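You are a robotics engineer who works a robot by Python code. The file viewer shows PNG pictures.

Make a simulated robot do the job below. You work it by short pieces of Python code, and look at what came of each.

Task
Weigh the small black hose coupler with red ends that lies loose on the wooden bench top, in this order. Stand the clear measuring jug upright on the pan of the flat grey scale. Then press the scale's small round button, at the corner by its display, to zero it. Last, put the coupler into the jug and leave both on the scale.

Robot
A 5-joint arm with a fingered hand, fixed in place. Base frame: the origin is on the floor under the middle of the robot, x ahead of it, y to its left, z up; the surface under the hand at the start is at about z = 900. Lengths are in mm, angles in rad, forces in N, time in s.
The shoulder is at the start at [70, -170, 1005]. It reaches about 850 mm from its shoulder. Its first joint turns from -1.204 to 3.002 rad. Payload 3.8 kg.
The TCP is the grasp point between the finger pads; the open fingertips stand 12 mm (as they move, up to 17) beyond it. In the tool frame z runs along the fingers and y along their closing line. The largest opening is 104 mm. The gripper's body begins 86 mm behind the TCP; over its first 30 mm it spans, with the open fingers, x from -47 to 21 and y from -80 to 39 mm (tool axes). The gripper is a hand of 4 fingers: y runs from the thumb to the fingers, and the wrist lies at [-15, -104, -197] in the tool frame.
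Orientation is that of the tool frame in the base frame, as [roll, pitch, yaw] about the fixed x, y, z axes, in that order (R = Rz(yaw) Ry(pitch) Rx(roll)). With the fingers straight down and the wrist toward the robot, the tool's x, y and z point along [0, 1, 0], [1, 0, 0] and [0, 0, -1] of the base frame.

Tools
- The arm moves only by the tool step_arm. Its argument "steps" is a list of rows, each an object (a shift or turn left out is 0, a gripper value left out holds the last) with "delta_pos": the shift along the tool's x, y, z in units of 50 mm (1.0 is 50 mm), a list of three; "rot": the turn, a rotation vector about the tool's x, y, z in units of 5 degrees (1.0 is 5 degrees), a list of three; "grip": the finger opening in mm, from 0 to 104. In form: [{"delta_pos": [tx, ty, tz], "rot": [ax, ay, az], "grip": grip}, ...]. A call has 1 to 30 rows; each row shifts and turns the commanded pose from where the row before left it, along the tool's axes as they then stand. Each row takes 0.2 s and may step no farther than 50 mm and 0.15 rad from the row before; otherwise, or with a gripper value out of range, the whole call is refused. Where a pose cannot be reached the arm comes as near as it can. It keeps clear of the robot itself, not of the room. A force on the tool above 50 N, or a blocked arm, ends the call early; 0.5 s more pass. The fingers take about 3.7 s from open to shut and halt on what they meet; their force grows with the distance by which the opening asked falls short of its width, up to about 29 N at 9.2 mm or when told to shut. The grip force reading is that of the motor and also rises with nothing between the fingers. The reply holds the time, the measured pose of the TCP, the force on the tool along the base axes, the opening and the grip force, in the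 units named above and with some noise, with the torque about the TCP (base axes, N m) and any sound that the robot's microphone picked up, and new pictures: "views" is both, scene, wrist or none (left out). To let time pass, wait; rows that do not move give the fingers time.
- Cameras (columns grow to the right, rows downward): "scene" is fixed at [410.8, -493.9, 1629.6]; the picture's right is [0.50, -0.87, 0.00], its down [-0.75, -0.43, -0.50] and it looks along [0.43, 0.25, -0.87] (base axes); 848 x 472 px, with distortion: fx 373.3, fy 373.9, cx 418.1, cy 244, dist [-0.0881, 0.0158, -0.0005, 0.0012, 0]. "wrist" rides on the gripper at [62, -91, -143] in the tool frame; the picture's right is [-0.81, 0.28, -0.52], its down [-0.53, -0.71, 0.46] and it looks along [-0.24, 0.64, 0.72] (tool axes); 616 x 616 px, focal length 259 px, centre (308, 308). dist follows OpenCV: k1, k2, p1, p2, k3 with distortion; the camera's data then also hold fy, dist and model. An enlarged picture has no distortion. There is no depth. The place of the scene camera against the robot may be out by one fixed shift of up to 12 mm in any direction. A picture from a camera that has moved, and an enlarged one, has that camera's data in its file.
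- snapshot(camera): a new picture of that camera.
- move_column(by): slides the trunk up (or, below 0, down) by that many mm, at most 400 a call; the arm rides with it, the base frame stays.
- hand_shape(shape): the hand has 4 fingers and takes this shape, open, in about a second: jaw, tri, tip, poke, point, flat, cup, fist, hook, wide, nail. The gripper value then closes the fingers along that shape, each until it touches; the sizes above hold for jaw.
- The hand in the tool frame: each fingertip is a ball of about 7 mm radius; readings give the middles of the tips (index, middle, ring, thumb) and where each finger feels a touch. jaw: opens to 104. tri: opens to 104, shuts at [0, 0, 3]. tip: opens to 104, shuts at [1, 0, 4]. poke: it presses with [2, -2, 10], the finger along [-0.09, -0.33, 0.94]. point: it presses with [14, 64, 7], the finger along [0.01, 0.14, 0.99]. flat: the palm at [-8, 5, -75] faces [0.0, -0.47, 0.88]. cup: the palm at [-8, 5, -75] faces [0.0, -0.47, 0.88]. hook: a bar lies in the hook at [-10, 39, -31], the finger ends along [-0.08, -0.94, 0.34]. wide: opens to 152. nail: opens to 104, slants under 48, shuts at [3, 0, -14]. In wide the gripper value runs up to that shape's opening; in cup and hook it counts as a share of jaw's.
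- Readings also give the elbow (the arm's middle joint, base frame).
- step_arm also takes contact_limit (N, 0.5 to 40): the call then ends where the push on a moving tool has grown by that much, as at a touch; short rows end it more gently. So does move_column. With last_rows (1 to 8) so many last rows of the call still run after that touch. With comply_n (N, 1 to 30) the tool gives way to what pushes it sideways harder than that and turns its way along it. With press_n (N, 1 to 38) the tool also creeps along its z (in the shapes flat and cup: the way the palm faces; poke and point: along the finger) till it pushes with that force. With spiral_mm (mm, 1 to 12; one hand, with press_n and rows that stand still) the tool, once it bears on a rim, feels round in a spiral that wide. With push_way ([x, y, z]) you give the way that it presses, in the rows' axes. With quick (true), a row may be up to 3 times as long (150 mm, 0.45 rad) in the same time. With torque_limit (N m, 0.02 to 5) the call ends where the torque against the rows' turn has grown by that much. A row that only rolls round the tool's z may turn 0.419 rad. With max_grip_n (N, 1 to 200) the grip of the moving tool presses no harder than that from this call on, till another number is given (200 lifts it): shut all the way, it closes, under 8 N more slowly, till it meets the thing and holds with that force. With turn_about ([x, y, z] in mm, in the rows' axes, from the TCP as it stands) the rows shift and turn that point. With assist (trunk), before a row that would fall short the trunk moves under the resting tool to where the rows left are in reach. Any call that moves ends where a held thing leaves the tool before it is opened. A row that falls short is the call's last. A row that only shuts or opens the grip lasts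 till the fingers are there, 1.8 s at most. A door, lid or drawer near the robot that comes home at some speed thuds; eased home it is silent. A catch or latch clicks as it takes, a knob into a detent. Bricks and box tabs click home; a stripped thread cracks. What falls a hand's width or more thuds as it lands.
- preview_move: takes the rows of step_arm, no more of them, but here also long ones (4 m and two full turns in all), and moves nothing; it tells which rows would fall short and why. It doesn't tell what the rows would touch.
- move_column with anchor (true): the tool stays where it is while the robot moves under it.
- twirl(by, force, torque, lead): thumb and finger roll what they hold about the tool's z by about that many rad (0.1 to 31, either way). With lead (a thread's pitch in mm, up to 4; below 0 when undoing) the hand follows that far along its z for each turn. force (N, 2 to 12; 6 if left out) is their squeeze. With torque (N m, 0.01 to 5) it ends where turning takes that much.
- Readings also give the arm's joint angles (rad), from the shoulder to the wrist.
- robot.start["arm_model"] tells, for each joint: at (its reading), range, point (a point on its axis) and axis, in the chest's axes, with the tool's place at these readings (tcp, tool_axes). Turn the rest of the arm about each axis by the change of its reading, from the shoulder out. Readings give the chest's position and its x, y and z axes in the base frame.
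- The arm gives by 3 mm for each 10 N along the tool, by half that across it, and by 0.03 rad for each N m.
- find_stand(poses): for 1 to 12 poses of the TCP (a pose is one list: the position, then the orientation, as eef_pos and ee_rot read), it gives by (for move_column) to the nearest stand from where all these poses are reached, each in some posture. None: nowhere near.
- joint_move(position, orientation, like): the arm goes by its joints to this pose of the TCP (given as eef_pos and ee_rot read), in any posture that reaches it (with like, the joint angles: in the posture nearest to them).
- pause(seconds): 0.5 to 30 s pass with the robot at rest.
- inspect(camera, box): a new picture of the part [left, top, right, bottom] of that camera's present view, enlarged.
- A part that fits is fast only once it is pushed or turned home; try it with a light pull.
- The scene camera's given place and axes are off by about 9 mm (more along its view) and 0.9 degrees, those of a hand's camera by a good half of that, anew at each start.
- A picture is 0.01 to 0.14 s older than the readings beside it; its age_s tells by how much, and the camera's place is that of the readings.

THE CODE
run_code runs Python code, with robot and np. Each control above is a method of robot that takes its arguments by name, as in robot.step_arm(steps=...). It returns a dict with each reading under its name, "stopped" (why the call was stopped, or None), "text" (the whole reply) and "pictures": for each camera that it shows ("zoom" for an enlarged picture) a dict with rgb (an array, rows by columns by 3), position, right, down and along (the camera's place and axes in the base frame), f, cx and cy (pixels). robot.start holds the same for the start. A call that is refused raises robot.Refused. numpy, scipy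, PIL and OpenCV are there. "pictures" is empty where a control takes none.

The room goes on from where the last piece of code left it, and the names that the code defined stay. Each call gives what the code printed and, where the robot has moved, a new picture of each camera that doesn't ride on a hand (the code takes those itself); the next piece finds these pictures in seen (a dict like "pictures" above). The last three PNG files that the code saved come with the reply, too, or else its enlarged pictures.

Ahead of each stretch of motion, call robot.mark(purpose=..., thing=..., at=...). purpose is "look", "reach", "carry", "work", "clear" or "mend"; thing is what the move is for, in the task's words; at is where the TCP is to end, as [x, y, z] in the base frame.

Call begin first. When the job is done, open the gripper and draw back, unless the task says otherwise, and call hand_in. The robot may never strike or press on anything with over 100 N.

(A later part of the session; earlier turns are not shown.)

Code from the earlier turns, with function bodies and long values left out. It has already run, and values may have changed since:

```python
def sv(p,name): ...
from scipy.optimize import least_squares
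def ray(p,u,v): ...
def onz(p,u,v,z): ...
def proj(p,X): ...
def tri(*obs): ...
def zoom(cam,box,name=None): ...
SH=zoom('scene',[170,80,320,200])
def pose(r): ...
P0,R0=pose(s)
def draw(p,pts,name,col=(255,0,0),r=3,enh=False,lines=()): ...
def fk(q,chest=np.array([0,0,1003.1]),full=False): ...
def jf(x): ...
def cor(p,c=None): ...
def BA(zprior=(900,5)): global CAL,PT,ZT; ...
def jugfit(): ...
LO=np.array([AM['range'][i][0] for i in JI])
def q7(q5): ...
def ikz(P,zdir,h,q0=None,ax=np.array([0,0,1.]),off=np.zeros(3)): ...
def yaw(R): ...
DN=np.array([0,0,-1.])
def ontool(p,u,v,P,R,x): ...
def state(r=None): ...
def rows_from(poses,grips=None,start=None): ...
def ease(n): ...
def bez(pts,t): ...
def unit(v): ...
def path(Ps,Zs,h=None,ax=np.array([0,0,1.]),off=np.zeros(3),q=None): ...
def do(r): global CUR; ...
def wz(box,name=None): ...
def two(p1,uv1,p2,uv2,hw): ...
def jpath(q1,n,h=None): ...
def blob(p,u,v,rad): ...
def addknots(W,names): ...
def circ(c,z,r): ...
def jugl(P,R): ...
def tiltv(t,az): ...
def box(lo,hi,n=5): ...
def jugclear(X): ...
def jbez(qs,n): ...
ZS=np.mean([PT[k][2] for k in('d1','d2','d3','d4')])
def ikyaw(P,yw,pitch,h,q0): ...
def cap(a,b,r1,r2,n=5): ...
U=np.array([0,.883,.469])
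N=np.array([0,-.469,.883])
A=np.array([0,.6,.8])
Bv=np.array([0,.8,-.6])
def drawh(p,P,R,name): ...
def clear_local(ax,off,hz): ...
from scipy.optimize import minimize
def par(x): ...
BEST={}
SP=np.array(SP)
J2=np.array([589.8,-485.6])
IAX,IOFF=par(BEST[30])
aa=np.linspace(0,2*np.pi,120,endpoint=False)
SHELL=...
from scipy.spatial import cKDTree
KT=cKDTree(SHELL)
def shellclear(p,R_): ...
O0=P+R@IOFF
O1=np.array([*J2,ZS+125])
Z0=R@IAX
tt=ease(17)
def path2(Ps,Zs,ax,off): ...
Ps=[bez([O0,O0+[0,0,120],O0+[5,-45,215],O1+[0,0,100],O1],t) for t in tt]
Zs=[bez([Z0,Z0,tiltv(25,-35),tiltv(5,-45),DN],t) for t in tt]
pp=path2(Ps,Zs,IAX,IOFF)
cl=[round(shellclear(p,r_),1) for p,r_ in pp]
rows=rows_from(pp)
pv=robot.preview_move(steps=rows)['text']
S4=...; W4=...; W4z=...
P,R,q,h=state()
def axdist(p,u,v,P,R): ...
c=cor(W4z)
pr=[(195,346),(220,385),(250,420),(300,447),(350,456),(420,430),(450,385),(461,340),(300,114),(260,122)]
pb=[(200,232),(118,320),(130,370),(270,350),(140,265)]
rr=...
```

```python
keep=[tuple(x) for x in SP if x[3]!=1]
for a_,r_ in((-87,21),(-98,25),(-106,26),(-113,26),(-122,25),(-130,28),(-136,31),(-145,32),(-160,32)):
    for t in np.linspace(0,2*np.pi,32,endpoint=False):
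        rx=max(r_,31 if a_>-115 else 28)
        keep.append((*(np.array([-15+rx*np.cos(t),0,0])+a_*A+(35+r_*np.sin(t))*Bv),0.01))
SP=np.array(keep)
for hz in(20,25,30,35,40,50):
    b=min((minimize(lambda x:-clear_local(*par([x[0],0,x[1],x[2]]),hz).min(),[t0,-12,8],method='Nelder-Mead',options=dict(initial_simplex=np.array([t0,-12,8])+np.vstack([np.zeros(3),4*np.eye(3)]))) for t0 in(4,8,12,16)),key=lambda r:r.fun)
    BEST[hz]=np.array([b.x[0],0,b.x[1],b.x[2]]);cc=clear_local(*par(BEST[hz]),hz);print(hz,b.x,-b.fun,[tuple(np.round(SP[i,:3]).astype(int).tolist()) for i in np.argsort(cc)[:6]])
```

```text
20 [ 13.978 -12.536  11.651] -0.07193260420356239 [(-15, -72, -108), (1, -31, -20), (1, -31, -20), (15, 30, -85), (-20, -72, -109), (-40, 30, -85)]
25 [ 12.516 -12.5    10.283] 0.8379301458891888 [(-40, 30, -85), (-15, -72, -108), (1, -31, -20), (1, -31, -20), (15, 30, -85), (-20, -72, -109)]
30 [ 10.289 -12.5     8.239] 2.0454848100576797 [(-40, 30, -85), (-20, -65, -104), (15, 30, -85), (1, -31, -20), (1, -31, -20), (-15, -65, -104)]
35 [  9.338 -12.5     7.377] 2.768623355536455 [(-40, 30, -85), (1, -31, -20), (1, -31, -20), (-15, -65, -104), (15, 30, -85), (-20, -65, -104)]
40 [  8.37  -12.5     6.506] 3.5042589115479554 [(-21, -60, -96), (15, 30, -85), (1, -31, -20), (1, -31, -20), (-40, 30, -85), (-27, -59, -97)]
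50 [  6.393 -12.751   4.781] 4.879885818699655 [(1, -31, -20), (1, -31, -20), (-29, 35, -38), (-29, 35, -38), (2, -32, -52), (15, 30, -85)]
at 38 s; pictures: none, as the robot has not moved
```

```python
J2=np.array([589.4,-484.9])
IAX,IOFF=par(BEST[40])
P,R,q,h=state();O0=P+R@IOFF;Z0=R@IAX;print(O0,Z0)
zs=np.linspace(O0[2],ZS+40,9)[1:]
wts=np.minimum(1,np.arange(1,9)/3)
Ps=[np.array([*(O0[:2]*(1-w_)+J2*w_),z]) for z,w_ in zip(zs,wts)];Zs=[Z0*(1-w_)+DN*w_ for w_ in wts]
pp=path2(Ps,Zs,IAX,IOFF)
r=do(robot.step_arm(steps=rows_from(pp),contact_limit=2,views='wrist'))
P,R,q,h=state();print(P+R@IOFF,R@IAX)
sv(r['pictures']['wrist'],'a.png');S5=zoom('scene',[390,280,540,420],'b.png')
```

```text
[ 590.65  -486.699 1043.882] [ 0.023 -0.03  -0.999]
[0.0, 0.0, 0.0, 0.0, 0.0, 0.0, 0.0, 0.0] [ 0.844  0.55   1.237 -1.791  0.799]
t: 41.6
eef_pos: [598.9, -473.1, 958.6]
ee_rot: [-2.999, 0.003, 0.409]
ft_force: [0.3, 0.8, -0.3]
torque: [-0.03, -0.02, -0.01]
opening: 13.3
grip_force: 8.2
shape: jaw
fingertips: [[5.2, 12.3, 2.7], [-11.5, 13.7, 2.9], [-27.0, 7.7, -0.7], [1.3, -13.9, 2.1]]
touch: [[4.5, 7.6, 3.8], [-8.6, 9.0, 3.7], -, [0.0, -7.6, 4.1]]
joint angles: [0.843, 0.55, 0.0, 1.237, 0.0, -1.794, 0.798]
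elbow: [306.7, -346.7, 1041.3]
joints allow a turn about the tool's z of: [0.0, 0.0]
trunk travel left (down, up): [-667.0, 273.0]
chest position: [-0.4, 0.3, 1214.3]
chest axes: [[1.0, 0.0, -0.0001], [0.0, 1.0, 0.0003], [0.0001, -0.0003, 1.0]]
[ 589.993 -483.982  958.618] [-0.004  0.002 -1.   ]
at 42 s; pictures: scene, a.png, b.png
```

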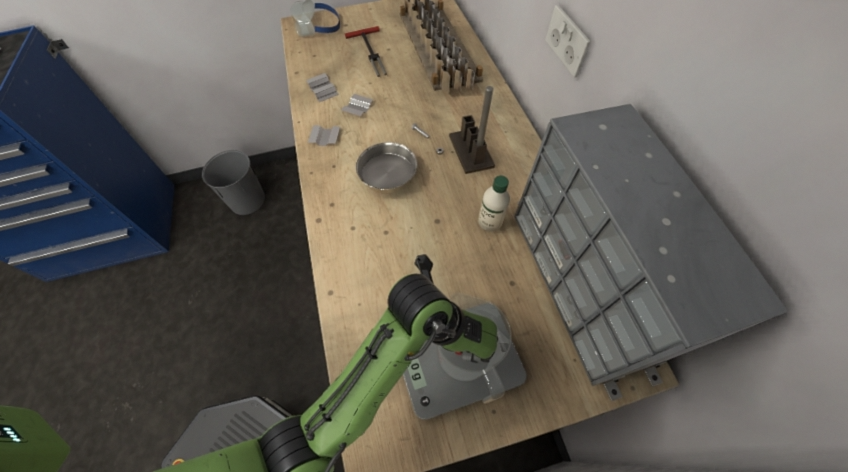

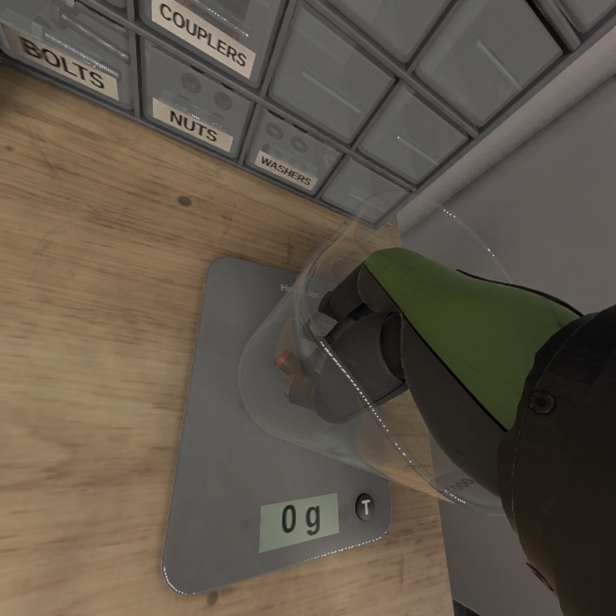

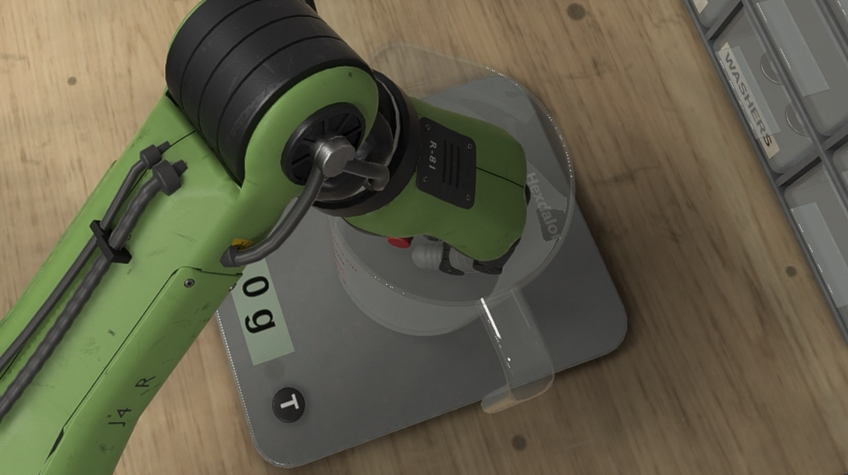

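```python
robot.mark(purpose='clear',thing='small black hose coupler',at=[580,-390,1140])
r=do(robot.step_arm(steps=[{'grip':23}],views='wrist'))
_=wz([200,290,420,570],'a.png');S5=zoom('scene',[390,280,540,420],'b.png')
```

```text
t: 42.7
eef_pos: [598.9, -473.2, 958.4]
ee_rot: [-3.001, 0.003, 0.409]
ft_force: [0.0, -0.3, 0.4]
mean force: [0.1, 0.13, 0.15]
torque: [0.01, 0.0, 0.02]
opening: 23.1
grip_force: 0.0
shape: jaw
fingertips: [[5.7, 18.2, 3.8], [-11.8, 18.0, 4.7], [-27.2, 18.8, 0.4], [0.6, -19.2, 2.2]]
joint angles: [0.843, 0.55, 0.0, 1.237, 0.0, -1.792, 0.798]
elbow: [306.7, -346.7, 1041.3]
joints allow a turn about the tool's z of: [0.0, 0.0]
trunk travel left (down, up): [-667.0, 273.0]
chest position: [-0.4, 0.4, 1214.3]
chest axes: [[1.0, 0.0, -0.0001], [0.0, 1.0, 0.0002], [0.0001, -0.0002, 1.0]]
at 43 s; pictures: scene, a.png, b.png
```

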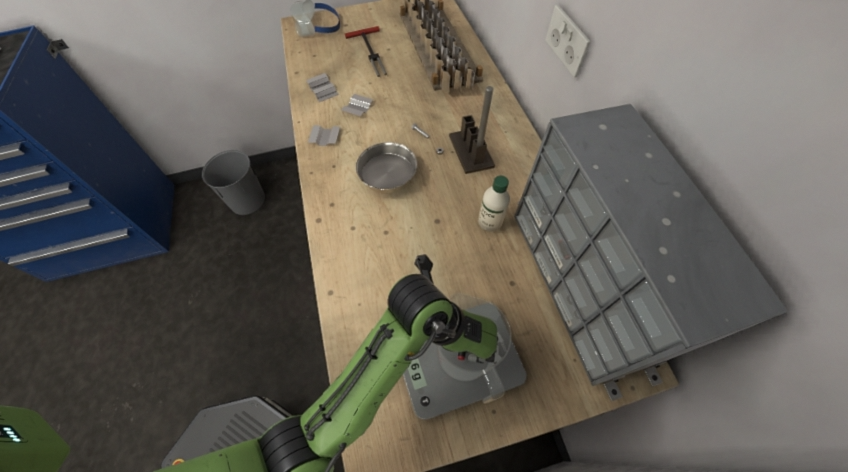

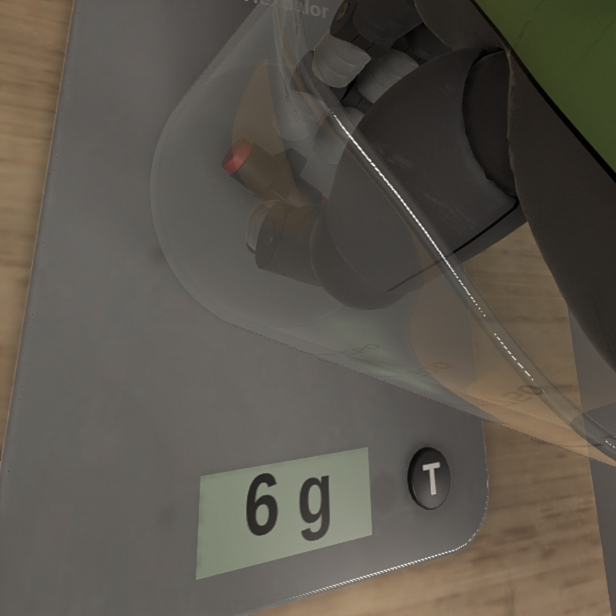

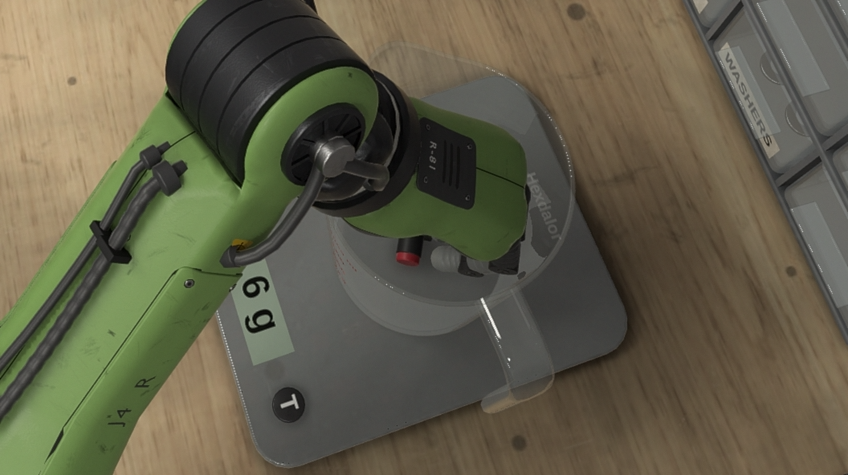

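```python
P,R,q,h=state();O0=P+R@IOFF
Ps=[np.array([*J2,O0[2]+d]) for d in(4,12,24,38,54,72,92,112,132)];Zs=[DN]*7+[tiltv(1,-50),tiltv(3,-50)]
Oa=Ps[-1];Oe=np.array([610,-350,1165.])
for t in np.sin(np.arange(1,10)/9*np.pi/2):
    Ps.append(bez([Oa,Oa+[0,0,60],Oe],t));Zs.append(bez([tiltv(3,-50),tiltv(12,-45),tiltv(22,-28)],t))
pp=path2(Ps,Zs,IAX,IOFF)
cl=[round(float(shellclear(p,r_)),1) for p,r_ in pp];print(cl,pp[-1][0])
rows=rows_from(pp,[None]*9+[104]*9);pv=robot.preview_move(steps=rows)['text'];print(pv)
if pv.startswith('every') and min(cl)>3:
    robot.mark(purpose='clear',thing='clear measuring jug',at=[float(x) for x in pp[-1][0]])
    r=do(robot.step_arm(steps=rows,views='wrist'))
    sv(r['pictures']['wrist'],'a.png');S6=zoom('scene',[380,280,550,430])
    sv(S6,'b.png');draw(cor(S6),[],'c.png',lines=[circ(J2,ZS+143,59),circ(J2,ZS+2,48)])
```

```text
[0.0, 0.0, 0.0, 0.0, 0.0, 0.0, 0.0, 0.0, 0.3, 1.8, 3.9, 5.9, 7.2, 7.3, 6.6, 5.5, 4.6, 4.2] [ 0.996  0.378  1.82  -1.96   0.252]
[3.0, 3.5, 4.4, 5.4, 6.6, 7.8, 11.1, 18.5, 28.0, 39.8, 49.2, 58.3, 66.6, 74.5, 85.0, 95.7, 103.4, 106.2] [ 613.12  -336.881 1161.237]
every row is in reach
fingertips at the last pose, as now bent (base frame): [[631.0, -341.0, 1163.0], [623.0, -356.0, 1162.0], [616.0, -370.0, 1167.0], [596.0, -330.0, 1154.0]]
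at 43 s; pictures: scene
```

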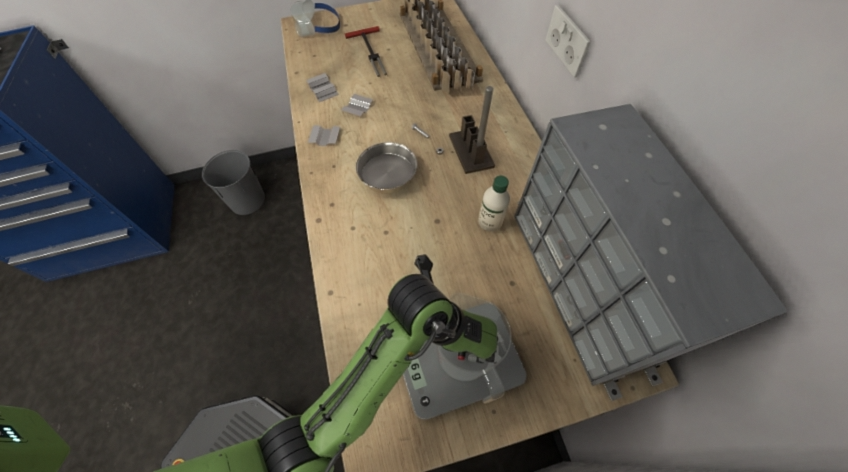

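```python
robot.mark(purpose='clear',thing='clear measuring jug',at=[float(x) for x in pp[-1][0]])
r=do(robot.step_arm(steps=rows,views='wrist'))
sv(r['pictures']['wrist'],'a.png');S6=zoom('scene',[380,280,550,430])
sv(S6,'b.png');draw(cor(S6),[],'c.png',lines=[circ(J2,ZS+143,59),circ(J2,ZS+2,48)])
```

```text
t: 46.6
eef_pos: [611.6, -338.2, 1161.2]
ee_rot: [2.883, 0.012, 1.095]
ft_force: [0.0, -0.2, 0.7]
torque: [0.0, -0.01, 0.02]
opening: 101.5
grip_force: 0.0
shape: jaw
fingertips: [[5.6, 57.9, 3.4], [-10.7, 59.0, 4.4], [-27.1, 59.2, 0.5], [0.1, -58.9, 1.6]]
joint angles: [0.995, 0.379, 0.0, 1.822, 0.0, -1.962, 0.244]
elbow: [350.0, -294.3, 1070.7]
joints allow a turn about the tool's z of: [0.0, 0.0]
trunk travel left (down, up): [-667.0, 273.0]
chest position: [-0.4, 0.6, 1214.3]
chest axes: [[1.0, 0.0, -0.0001], [0.0, 1.0, 0.0001], [0.0001, -0.0001, 1.0]]
at 47 s; pictures: scene, a.png, b.png, c.png
```

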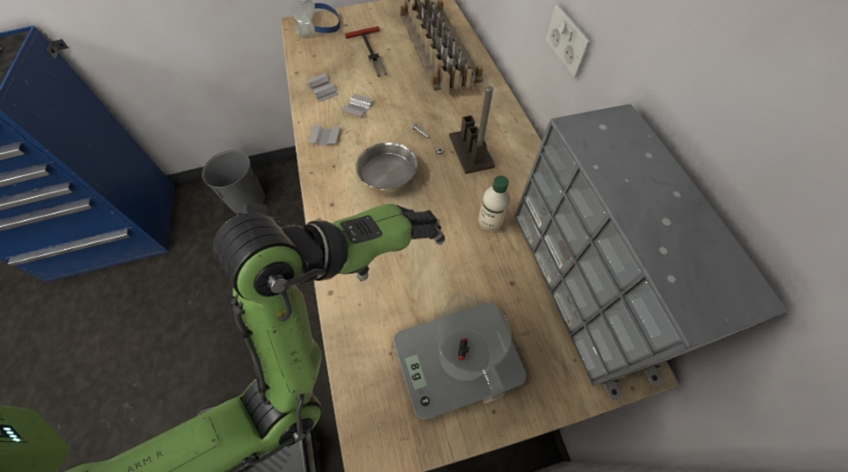

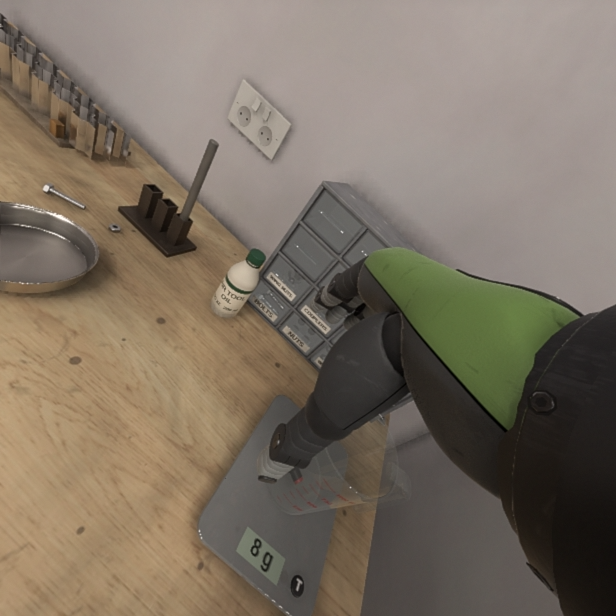

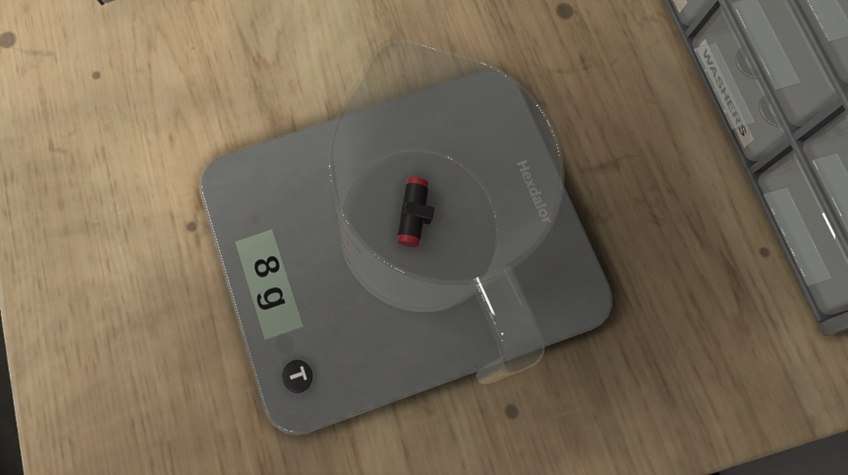

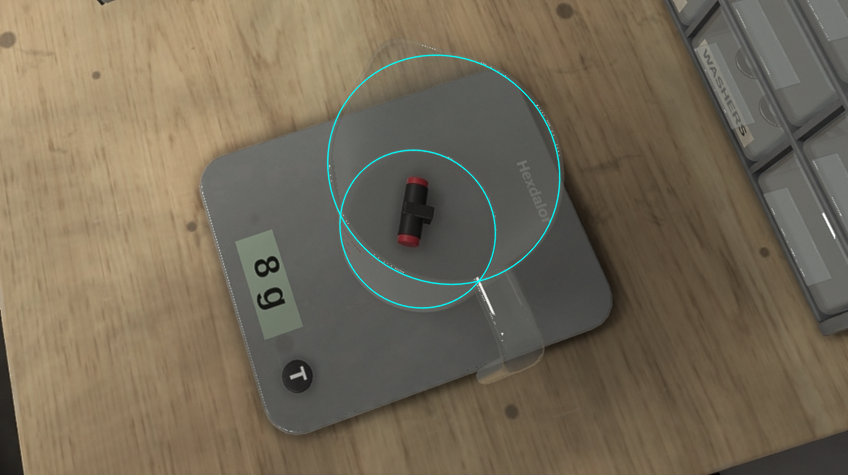

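Request:
hand_in()

```text
Handed in.
```

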